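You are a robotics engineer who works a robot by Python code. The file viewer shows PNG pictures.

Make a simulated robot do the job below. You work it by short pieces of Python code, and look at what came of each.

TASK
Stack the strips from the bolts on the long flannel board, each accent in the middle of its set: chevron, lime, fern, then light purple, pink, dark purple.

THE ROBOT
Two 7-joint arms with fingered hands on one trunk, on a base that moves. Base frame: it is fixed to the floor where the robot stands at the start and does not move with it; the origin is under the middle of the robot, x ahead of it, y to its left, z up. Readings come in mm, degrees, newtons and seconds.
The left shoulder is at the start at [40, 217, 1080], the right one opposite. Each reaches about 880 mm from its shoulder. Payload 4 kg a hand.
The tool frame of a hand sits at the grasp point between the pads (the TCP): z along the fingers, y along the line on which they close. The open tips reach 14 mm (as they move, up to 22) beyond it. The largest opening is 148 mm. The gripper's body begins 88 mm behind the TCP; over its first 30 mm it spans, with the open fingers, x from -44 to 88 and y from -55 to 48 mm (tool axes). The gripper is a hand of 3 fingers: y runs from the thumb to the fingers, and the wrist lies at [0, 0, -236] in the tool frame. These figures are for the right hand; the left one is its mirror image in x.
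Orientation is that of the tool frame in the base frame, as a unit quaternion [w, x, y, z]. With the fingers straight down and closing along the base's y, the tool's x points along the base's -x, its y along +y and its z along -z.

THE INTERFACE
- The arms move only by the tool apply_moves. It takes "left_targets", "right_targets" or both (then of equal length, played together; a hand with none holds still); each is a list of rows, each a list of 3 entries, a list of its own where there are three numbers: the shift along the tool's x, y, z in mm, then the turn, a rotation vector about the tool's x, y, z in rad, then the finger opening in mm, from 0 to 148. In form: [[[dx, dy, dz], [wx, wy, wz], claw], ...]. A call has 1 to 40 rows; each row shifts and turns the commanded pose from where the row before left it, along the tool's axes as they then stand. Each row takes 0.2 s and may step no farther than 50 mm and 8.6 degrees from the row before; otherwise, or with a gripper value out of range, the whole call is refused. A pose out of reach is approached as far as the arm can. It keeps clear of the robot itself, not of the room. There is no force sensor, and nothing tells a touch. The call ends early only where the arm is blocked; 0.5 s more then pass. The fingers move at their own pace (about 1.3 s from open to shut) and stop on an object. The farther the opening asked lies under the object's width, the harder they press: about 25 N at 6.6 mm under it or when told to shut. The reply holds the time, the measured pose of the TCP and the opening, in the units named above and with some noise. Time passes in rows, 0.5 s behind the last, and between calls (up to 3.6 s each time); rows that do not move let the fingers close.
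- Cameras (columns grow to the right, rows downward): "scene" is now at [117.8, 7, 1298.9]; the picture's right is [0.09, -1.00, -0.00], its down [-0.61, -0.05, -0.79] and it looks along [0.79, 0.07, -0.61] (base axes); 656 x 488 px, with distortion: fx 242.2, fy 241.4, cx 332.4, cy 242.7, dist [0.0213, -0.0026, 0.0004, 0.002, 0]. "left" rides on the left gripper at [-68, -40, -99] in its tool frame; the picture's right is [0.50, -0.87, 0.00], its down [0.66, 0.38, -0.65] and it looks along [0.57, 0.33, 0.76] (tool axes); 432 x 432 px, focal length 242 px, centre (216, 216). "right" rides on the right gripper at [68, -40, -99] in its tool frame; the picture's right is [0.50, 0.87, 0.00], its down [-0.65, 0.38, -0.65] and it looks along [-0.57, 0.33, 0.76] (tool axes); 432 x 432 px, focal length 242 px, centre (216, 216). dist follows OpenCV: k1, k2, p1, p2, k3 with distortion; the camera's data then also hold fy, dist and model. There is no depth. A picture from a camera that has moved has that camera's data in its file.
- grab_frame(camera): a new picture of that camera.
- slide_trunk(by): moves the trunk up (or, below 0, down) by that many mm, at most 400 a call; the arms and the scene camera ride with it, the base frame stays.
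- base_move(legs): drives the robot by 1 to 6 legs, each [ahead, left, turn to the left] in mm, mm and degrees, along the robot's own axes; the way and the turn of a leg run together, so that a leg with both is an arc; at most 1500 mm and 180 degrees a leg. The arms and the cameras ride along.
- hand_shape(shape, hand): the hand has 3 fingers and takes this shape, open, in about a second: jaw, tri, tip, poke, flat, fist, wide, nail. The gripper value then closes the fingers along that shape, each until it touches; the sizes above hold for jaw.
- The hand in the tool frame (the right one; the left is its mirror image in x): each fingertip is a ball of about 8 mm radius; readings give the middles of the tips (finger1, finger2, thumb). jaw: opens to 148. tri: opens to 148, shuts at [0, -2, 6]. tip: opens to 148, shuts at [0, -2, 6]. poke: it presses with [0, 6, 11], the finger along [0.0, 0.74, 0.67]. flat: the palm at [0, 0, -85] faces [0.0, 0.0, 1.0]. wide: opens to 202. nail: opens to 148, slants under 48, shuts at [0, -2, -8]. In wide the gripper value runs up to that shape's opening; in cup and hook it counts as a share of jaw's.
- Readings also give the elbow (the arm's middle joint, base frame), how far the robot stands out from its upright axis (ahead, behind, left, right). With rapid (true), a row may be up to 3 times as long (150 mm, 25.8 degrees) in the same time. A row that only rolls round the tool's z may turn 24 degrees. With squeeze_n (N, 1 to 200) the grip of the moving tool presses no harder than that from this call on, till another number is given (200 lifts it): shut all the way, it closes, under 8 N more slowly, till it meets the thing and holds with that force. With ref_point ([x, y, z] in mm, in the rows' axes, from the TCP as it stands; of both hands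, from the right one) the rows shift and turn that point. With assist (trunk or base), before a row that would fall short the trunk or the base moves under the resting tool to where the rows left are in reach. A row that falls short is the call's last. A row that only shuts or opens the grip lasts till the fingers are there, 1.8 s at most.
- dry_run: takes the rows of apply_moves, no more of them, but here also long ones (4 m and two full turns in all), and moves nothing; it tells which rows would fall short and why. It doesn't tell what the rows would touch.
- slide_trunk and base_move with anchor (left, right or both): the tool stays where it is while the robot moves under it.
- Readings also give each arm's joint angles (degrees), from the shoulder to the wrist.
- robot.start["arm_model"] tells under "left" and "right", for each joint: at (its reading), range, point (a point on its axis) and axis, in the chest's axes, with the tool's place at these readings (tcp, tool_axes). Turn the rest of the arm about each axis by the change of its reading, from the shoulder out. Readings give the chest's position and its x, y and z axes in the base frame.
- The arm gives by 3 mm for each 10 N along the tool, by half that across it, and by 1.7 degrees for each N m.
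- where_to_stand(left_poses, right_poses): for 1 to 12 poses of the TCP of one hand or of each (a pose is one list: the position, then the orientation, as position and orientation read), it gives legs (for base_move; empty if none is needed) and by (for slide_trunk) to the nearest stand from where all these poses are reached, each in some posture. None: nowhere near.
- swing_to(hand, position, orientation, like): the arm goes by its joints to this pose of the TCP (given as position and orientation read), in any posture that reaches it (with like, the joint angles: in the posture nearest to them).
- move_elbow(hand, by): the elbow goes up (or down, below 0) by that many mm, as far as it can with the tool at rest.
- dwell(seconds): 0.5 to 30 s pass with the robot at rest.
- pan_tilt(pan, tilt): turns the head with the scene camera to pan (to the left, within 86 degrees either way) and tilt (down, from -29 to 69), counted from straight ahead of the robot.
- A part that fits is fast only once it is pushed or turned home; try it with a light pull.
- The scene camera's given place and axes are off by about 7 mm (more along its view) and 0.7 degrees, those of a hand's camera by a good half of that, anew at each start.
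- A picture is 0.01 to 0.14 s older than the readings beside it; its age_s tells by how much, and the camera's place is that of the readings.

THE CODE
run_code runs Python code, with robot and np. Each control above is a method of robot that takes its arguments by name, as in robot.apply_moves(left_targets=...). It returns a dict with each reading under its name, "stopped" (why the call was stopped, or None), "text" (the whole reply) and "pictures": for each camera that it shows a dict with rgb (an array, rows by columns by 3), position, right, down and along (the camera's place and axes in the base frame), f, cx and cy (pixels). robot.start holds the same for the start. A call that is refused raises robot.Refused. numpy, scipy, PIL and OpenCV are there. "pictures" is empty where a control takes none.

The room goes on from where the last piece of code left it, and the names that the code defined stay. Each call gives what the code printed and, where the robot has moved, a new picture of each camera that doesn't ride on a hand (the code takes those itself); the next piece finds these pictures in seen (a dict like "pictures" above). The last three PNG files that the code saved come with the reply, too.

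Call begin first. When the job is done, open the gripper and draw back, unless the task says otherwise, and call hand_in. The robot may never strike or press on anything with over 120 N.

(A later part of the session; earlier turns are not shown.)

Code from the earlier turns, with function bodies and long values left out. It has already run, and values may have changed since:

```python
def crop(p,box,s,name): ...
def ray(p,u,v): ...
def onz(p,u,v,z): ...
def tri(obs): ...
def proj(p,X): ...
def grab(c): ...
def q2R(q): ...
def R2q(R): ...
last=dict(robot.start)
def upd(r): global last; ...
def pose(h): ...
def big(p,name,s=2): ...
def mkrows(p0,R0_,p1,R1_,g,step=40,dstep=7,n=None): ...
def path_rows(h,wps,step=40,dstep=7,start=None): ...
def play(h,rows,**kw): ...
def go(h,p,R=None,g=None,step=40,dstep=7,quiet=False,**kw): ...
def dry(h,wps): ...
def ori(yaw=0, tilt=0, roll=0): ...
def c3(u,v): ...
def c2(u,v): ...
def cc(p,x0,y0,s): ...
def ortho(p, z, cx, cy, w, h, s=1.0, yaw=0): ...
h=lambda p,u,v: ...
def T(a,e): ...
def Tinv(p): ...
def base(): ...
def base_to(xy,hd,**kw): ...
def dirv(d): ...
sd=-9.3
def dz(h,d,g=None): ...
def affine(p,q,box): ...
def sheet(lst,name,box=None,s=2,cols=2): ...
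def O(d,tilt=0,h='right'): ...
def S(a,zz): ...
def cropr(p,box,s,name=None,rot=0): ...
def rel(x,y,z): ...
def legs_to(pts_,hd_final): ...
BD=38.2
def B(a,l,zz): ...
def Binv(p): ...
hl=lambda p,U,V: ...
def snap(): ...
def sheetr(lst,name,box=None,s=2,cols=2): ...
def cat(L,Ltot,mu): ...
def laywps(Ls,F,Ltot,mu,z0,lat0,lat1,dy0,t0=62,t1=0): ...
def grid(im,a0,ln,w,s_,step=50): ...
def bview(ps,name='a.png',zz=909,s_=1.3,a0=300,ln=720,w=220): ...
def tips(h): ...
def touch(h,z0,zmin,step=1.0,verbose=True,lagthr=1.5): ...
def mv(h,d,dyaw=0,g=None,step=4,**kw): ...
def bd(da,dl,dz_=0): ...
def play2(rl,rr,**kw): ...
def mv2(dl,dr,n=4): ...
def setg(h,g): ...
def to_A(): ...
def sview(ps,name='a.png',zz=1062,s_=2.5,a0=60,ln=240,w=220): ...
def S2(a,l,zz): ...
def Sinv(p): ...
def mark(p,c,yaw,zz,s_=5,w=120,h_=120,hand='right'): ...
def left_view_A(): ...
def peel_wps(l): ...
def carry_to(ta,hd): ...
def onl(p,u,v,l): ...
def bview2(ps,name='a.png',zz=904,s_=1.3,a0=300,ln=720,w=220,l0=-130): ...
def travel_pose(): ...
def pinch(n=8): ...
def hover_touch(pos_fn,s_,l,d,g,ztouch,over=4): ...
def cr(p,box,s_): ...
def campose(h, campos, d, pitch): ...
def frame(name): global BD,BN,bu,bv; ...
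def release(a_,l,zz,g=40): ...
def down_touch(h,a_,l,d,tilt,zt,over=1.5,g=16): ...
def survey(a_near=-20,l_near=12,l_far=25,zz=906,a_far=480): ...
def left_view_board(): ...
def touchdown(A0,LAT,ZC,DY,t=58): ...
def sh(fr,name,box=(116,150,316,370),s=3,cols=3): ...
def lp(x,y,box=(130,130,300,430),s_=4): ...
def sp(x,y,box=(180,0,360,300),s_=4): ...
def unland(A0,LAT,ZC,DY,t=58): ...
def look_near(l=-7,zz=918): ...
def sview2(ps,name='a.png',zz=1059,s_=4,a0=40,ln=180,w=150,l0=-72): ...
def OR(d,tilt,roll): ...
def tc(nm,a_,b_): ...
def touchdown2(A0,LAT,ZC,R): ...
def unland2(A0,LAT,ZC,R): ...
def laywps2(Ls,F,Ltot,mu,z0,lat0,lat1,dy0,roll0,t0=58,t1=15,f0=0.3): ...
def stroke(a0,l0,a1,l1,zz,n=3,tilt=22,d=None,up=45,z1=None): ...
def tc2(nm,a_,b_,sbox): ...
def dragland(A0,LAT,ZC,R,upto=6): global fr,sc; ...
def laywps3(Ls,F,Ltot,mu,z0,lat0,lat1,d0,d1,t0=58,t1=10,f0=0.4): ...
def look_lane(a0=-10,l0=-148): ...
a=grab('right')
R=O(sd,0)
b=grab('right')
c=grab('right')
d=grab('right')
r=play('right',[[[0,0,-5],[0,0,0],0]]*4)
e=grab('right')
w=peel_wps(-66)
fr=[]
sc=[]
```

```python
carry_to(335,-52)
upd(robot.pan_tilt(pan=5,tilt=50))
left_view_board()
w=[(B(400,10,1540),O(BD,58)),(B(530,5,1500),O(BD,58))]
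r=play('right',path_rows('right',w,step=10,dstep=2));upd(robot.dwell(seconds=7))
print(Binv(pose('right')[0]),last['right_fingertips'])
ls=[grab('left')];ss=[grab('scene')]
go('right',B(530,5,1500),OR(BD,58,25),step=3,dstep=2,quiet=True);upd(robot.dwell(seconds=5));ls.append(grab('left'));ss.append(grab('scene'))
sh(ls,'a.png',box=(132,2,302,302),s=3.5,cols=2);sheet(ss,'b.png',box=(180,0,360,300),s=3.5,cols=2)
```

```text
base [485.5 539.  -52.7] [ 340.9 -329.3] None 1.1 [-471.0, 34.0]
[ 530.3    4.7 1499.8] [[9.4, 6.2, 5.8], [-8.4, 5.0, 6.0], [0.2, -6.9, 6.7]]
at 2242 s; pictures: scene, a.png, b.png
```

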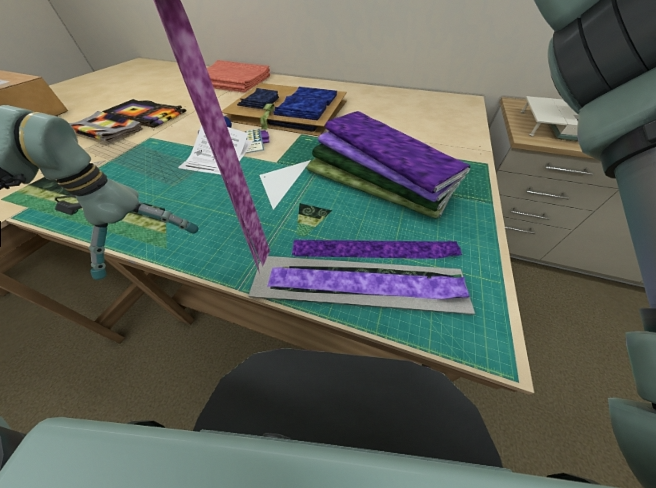

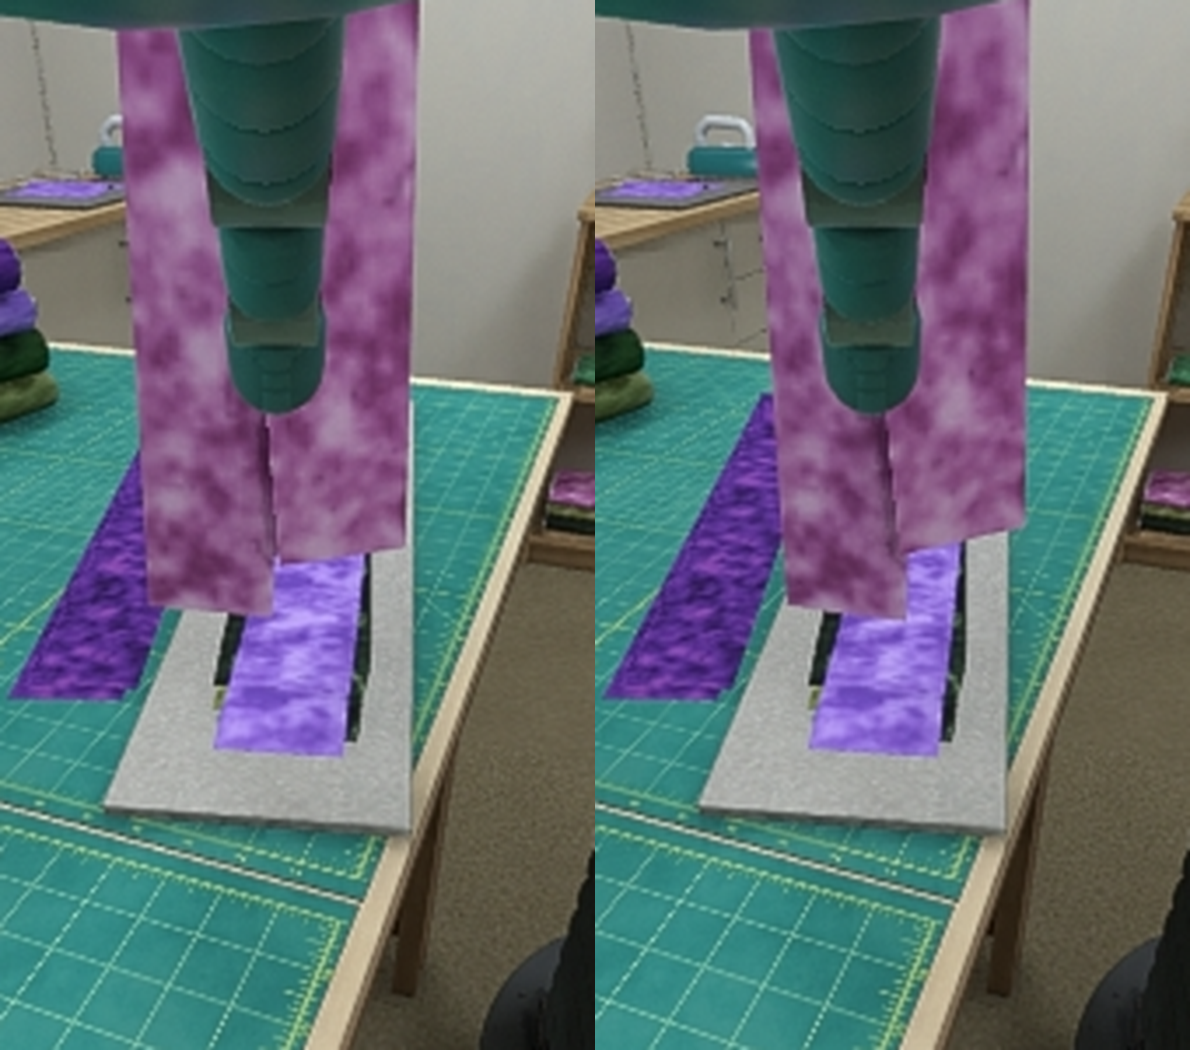

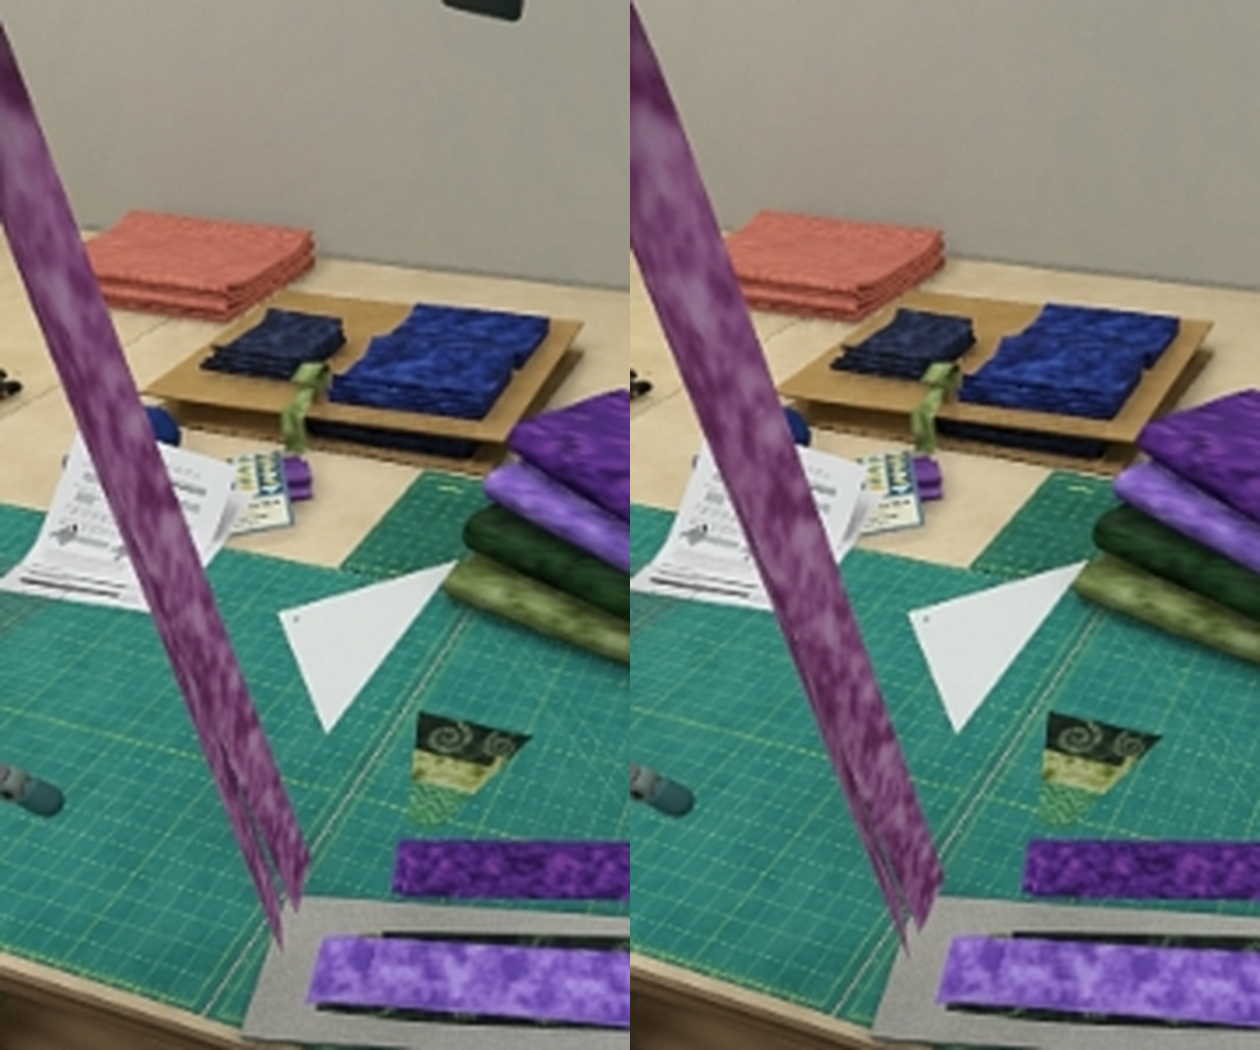

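```python
ls=[];lab=[]
for t_,ro in [(58,55),(85,30),(85,0),(85,-30),(58,-30),(30,0)]:
    p_=B(490,5,1500) if t_>40 else B(470,5,1470)
    tx=robot.dry_run(right_targets=path_rows('right',[(p_,OR(BD,t_,ro))],step=150,dstep=25))['text']
    if not tx.startswith('every'): print(t_,ro,tx[:150]);continue
    go('right',p_,OR(BD,t_,ro),step=4,dstep=3,quiet=True);upd(robot.dwell(seconds=3));ls.append(grab('left'));lab.append((t_,ro))
print(lab)
sh(ls,'a.png',box=(132,80,302,260),s=3.2,cols=3)
```

```text
[(58, 55), (85, 30), (85, 0), (85, -30), (58, -30), (30, 0)]
at 2277 s; pictures: scene, a.png
```

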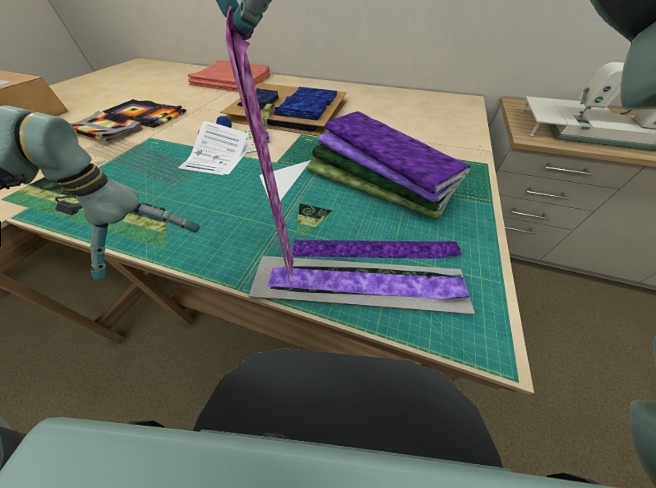

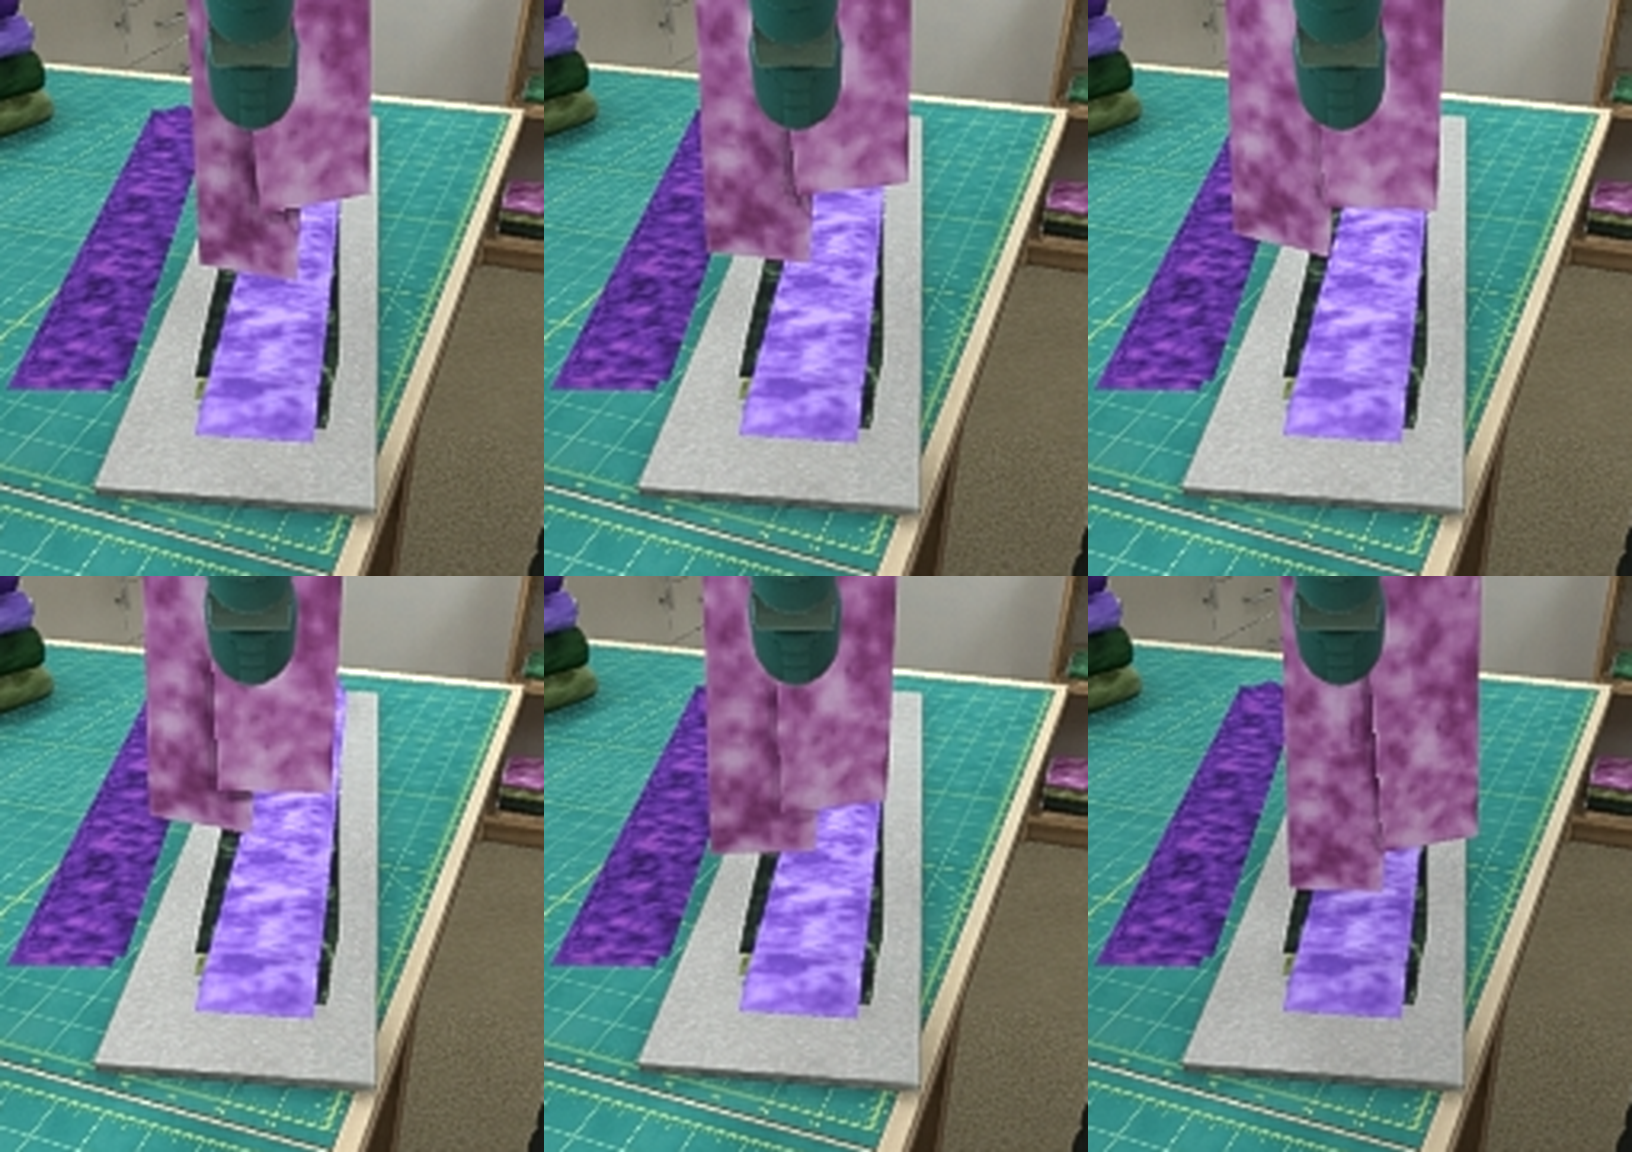

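```python
ls=[];lab=[];ss=[]
for t_,ro in [(58,-55),(58,-80),(58,0),(58,55),(58,80),(58,100)]:
    p_=B(490,5,1500)
    tx=robot.dry_run(right_targets=path_rows('right',[(p_,OR(BD,t_,ro))],step=150,dstep=25))['text']
    if not tx.startswith('every'): print(t_,ro,tx[:150]);continue
    go('right',p_,OR(BD,t_,ro),step=4,dstep=3,quiet=True);upd(robot.dwell(seconds=3));ls.append(grab('left'));ss.append(grab('scene'));lab.append((t_,ro))
print(lab,last['right_fingertips'])
sh(ls,'a.png',box=(132,80,302,260),s=3.2,cols=3)
sheet(ss,'b.png',box=(220,150,320,300),s=3.3,cols=6)
```

```text
[(58, -55), (58, -80), (58, 0), (58, 55), (58, 80), (58, 100)] [[7.9, 6.6, 5.3], [-9.9, 4.9, 6.2], [0.2, -6.9, 6.7]]
at 2320 s; pictures: scene, a.png, b.png
```

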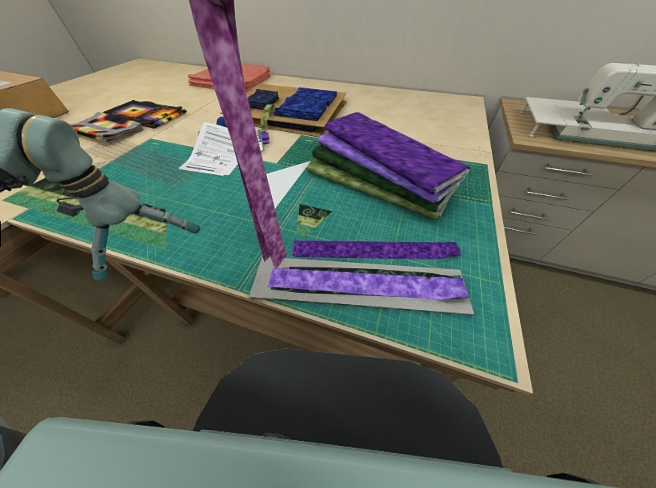

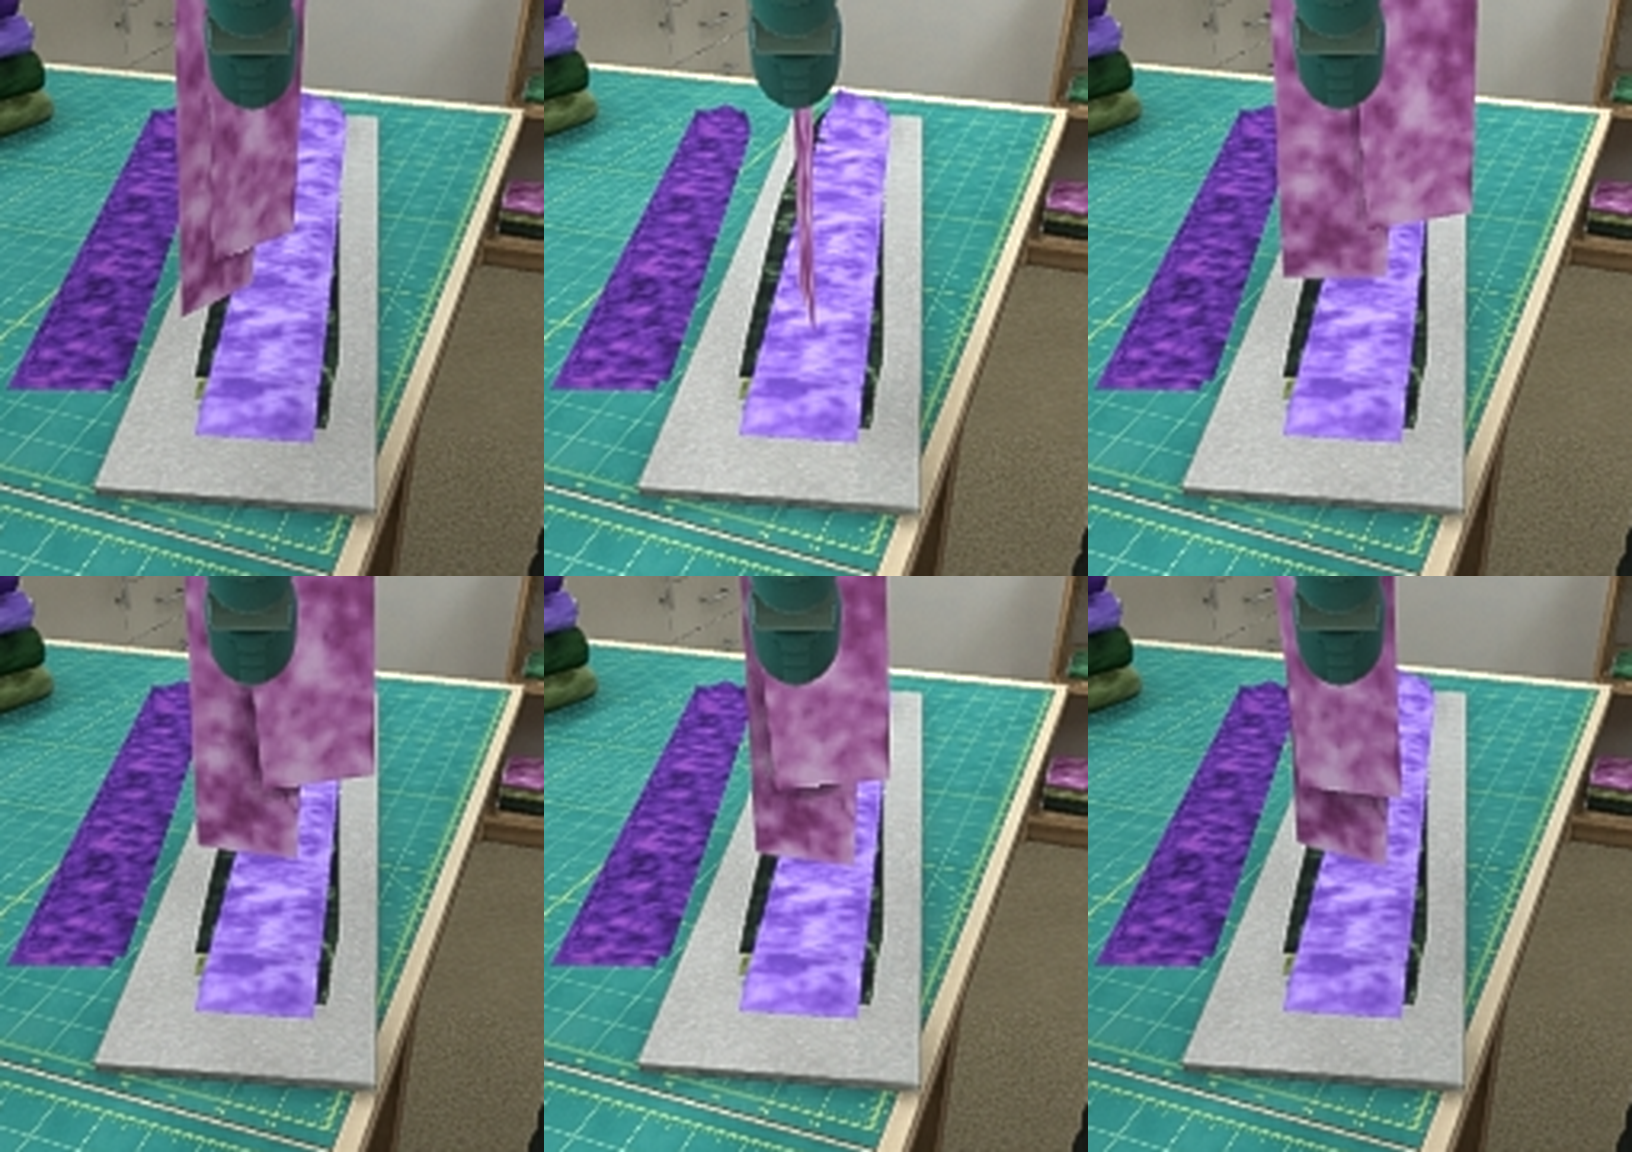

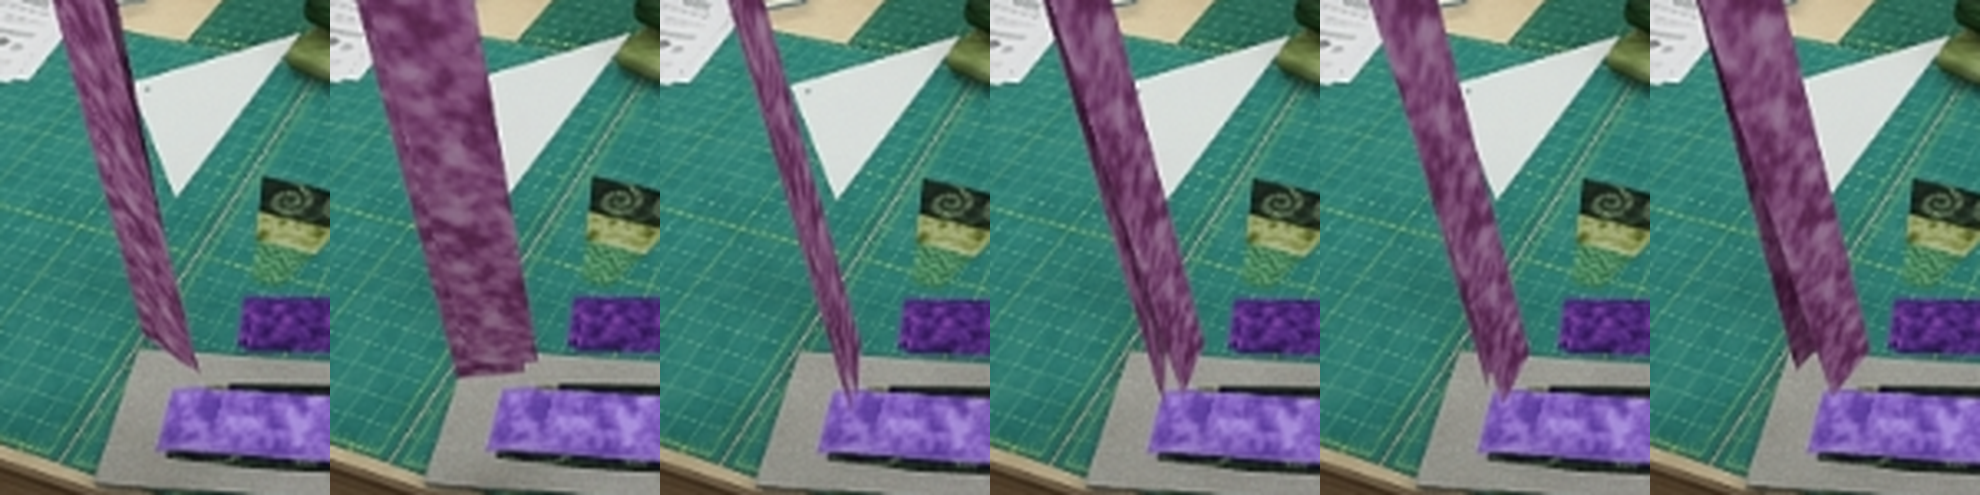

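```python
RP=OR(BD+12,58,95)
dry('right',[(B(540,15,1480),RP),(B(560,15,1440),RP),(B(470,15,1410),RP),(B(230,10,1220),OR(BD+12,40,80)),(B(100,5,1060),OR(BD+6,25,40)),(B(40,0,950),OR(BD,15,0))])
go('right',B(530,15,1480),RP,step=3,dstep=2);upd(robot.dwell(seconds=6))
l=grab('left');s=grab('scene')
cropr(l,(130,130,300,430),4,'a.png',180);crop(s,(180,0,360,300),4,'b.png')
```

```text
every row is in reach
right fingertips at the last pose, as now bent (base frame): [[542.0, -8.0, 941.0], [558.0, -7.0, 945.0], [551.0, -20.0, 941.0]]
right at [ 922.1  301.7 1479.5] err [-1.4 -0.8 -0.5] ang 0.2 open 1.0
at 2329 s; pictures: scene, a.png, b.png
```

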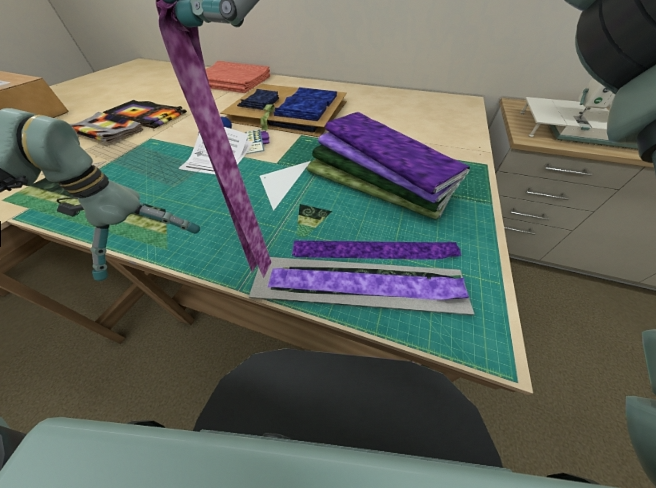

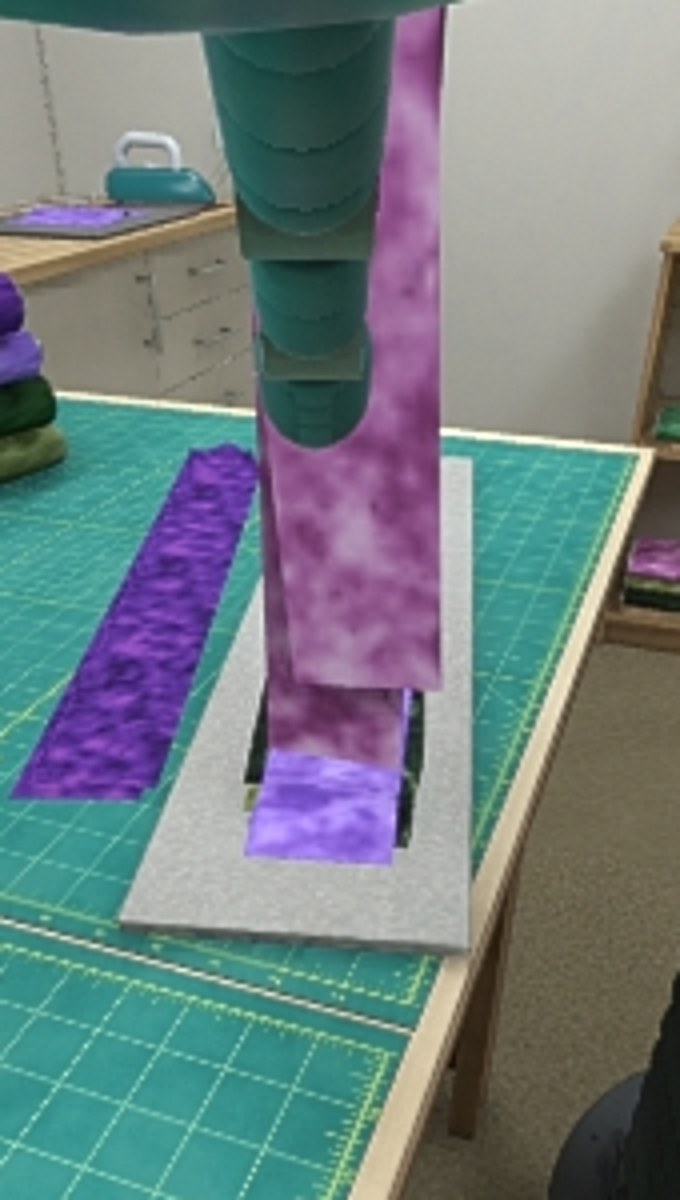

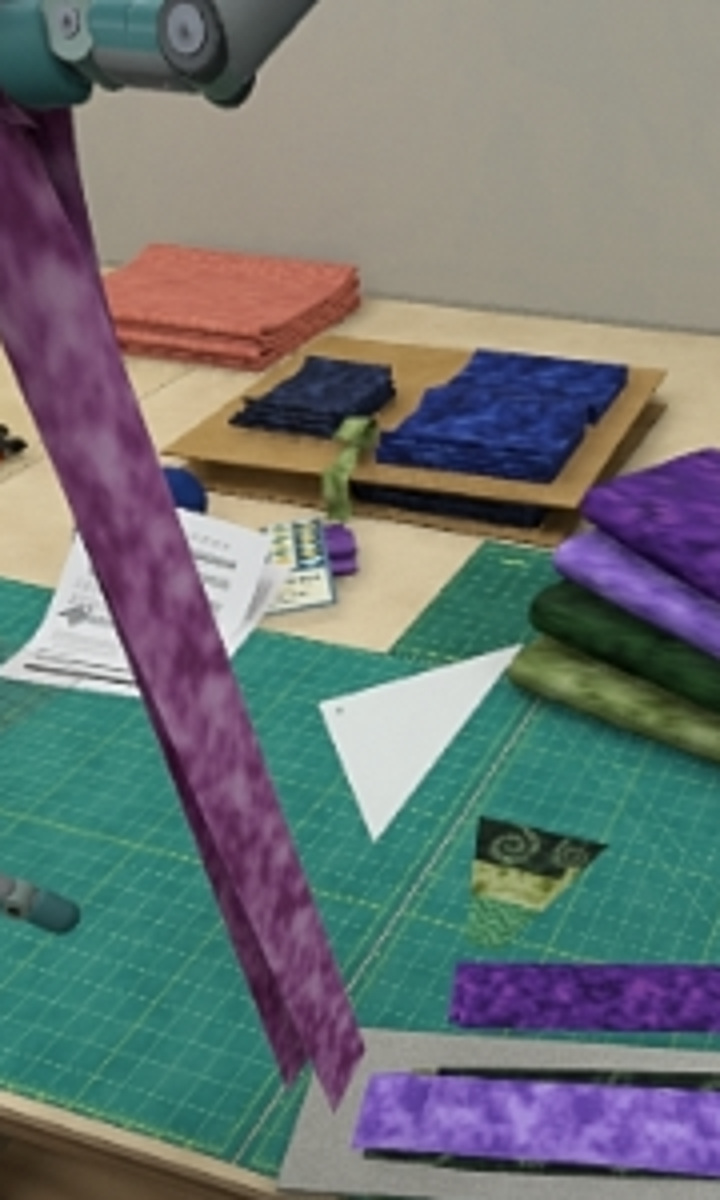

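```python
tc('low +l',(402,770),(334,1112));tc('low -l',(271,748),(365,1053));tc('top +l',(441,690),(289,1088))
tc('board +l',(468,948),(278,1190));tc('board -l',(120,920),(345,1030));tc('lp +l',(391,864),(354,1148));tc('lp -l',(245,855),(371,1073))
print(Binv(pose('right')[0]))
```

```text
low +l [546.8  39.4 952.2] [2.0, 2.0]
low -l [538.4 -13.5 951.1] [5.1, 5.1]
top +l [561.7  52.  998.6] [1.6, 1.6]
board +l [589.5  71.3 896.7] [1.8, 1.8]
board -l [582.2 -75.5 887.4] [4.0, 4.0]
lp +l [544.5  36.8 900.2] [2.1, 2.1]
lp -l [547.4 -27.4 900.7] [3.1, 3.1]
[ 528.3   15.3 1479.5]
at 2329 s; pictures: none, as the robot has not moved
```

```python
RP=OR(BD+17,58,98)
dragland(553,-1,1427,RP)
sh(fr,'a.png',box=(150,130,280,260),s=4.5,cols=3)
sheet(sc,'b.png',box=(235,245,305,305),s=7,cols=3)
bview([fr[-1],sc[-1]],'c.png',zz=913,s_=2.5,a0=500,ln=260,w=200)
```

```text
at 2353 s; pictures: scene, a.png, b.png, c.png
```

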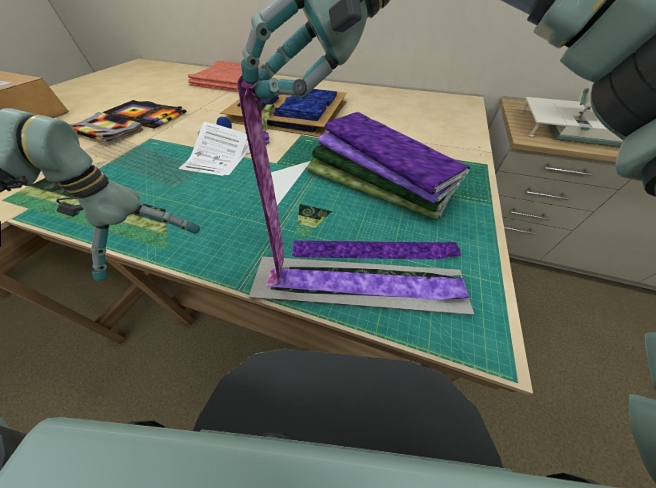

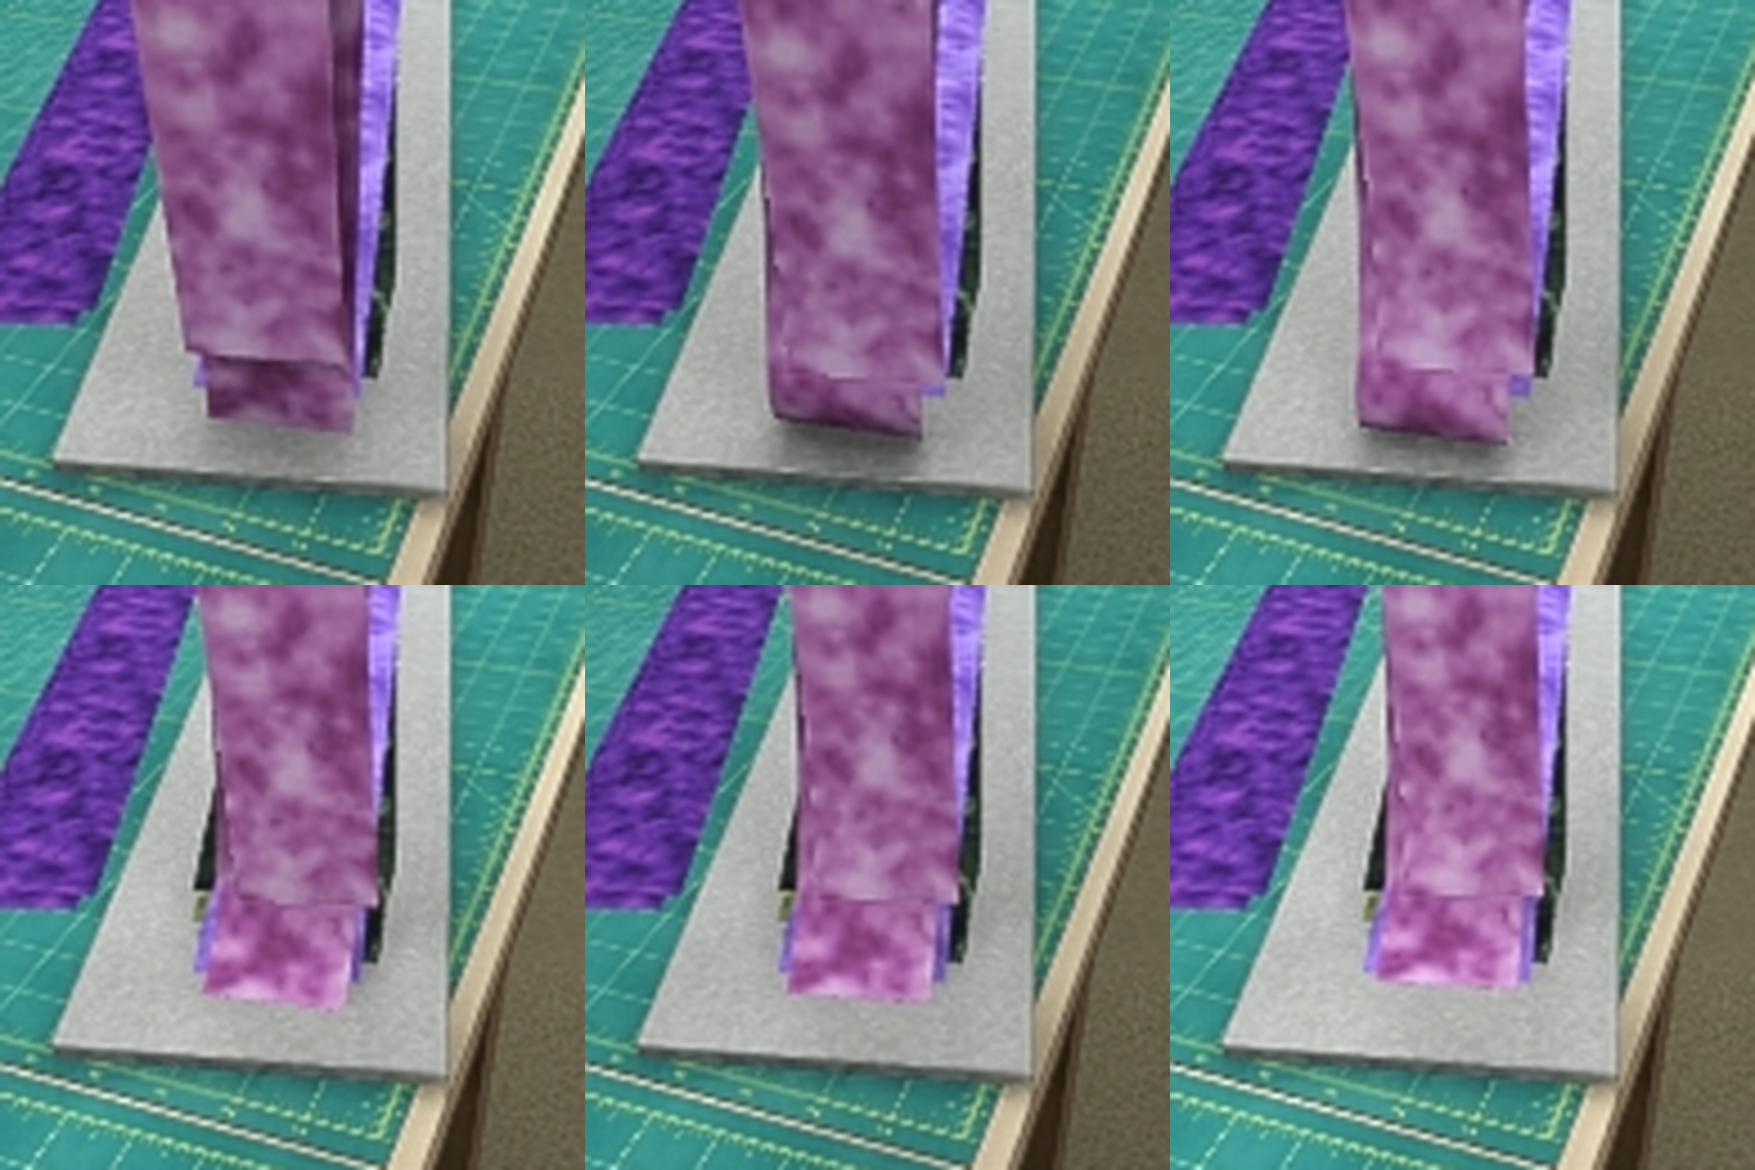

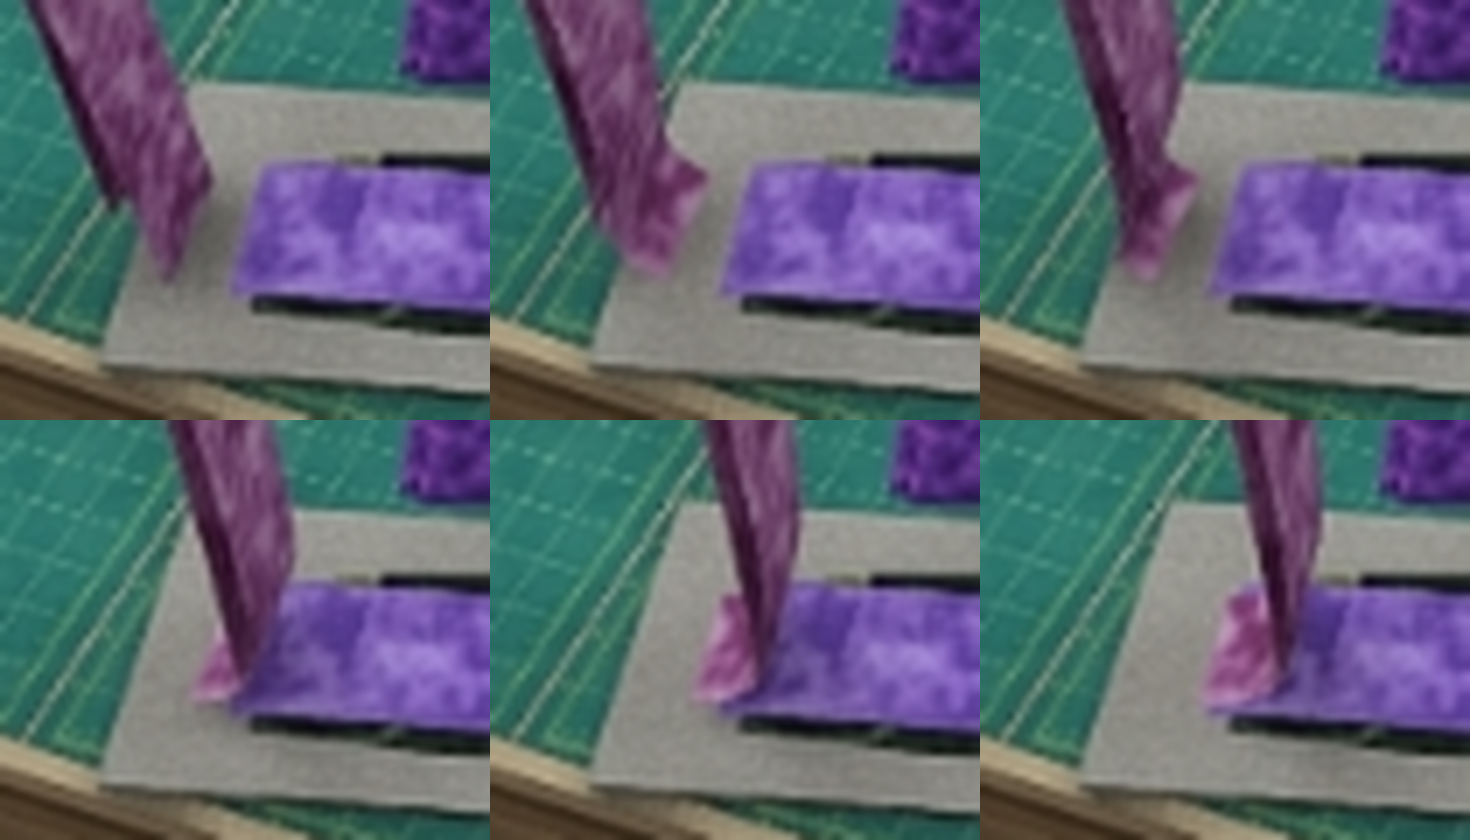

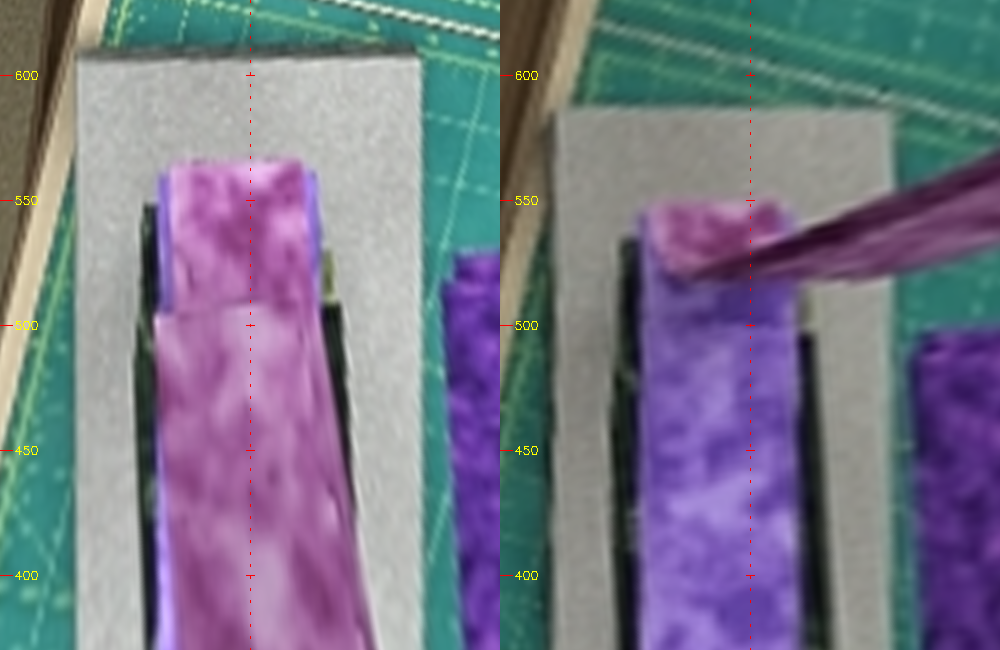

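```python
fr=[]
w=laywps2([30,50,75,100,125,150],562,523,0.55,913,-2,-6,17,98,f0=0.62)
for p_,R_ in w: print(Binv(p_))
for k in (slice(0,2),slice(2,4),slice(4,6)):
    play('right',path_rows('right',w[k],step=6,dstep=2));snap()
sh(fr,'a.png',box=(130,80,300,260),s=2.9,cols=3)
bview([fr[1],fr[-1],grab('scene')],'b.png',zz=914,s_=2,a0=430,ln=400,w=200)
```

```text
[ 464.5   -2.7 1389.8]
[ 414.7   -3.1 1359.3]
[ 359.9   -3.5 1321.6]
[ 311.4   -3.9 1284.6]
[ 268.1   -4.2 1248.1]
[ 229.4   -4.5 1212.5]
at 2365 s; pictures: scene, a.png, b.png
```

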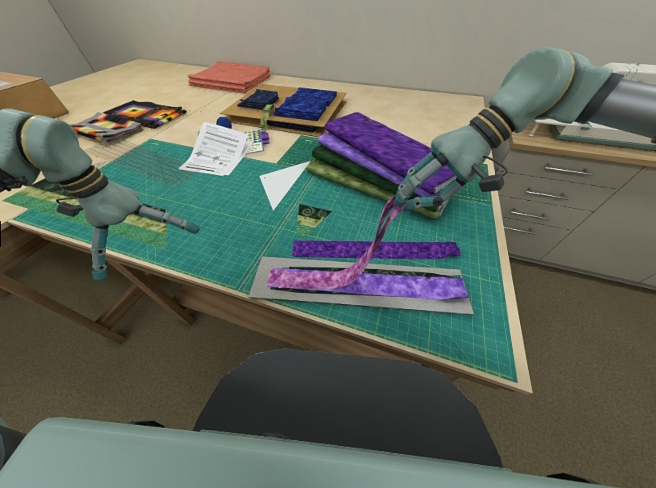

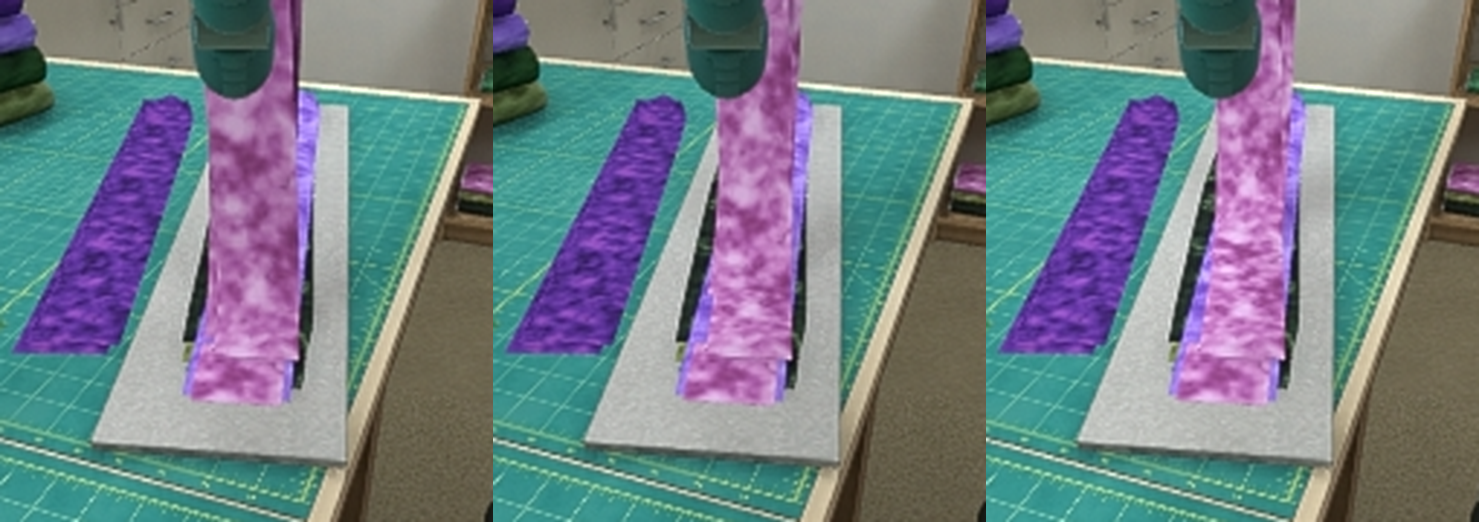

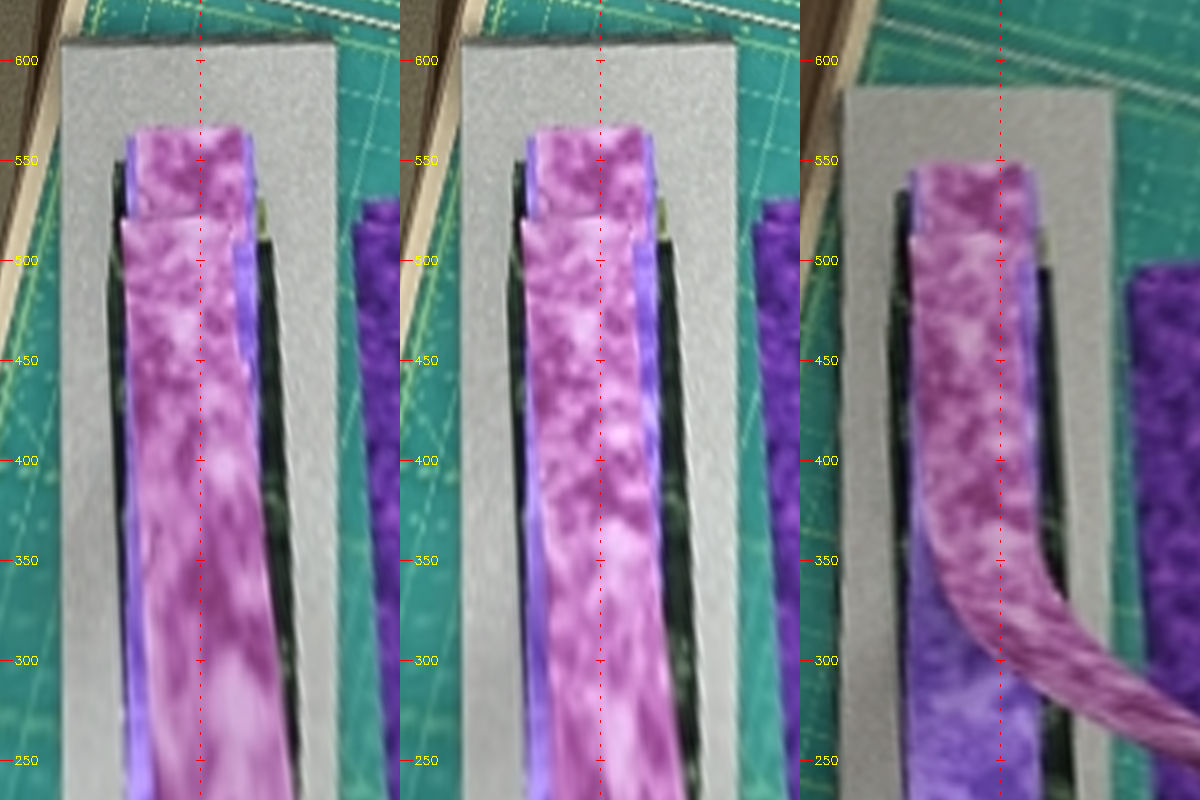

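```python
w=laywps2([200,250,300,350],561,515,0.45,926,-4,1,17,98,f0=0.62)
for p_,R_ in w: print(Binv(p_))
fr=[];rr=[];sc=[]
for k in (slice(0,2),slice(2,3),slice(3,4)):
    play('right',path_rows('right',w[k],step=6,dstep=2.5));snap();rr.append(grab('right'));sc.append(grab('scene'))
sh(rr,'a.png',box=(116,100,316,400),s=3,cols=3)
bview([fr[-1],sc[-1]],'b.png',zz=914)
sheet(sc,'c.png',box=(360,200,500,320),s=4.5,cols=3)
```

```text
[ 184.1   -0.3 1163.6]
[ 131.9    0.2 1101.4]
[  92.9    0.5 1044.9]
[ 66.9   0.8 996.6]
at 2377 s; pictures: scene, a.png, b.png, c.png
```

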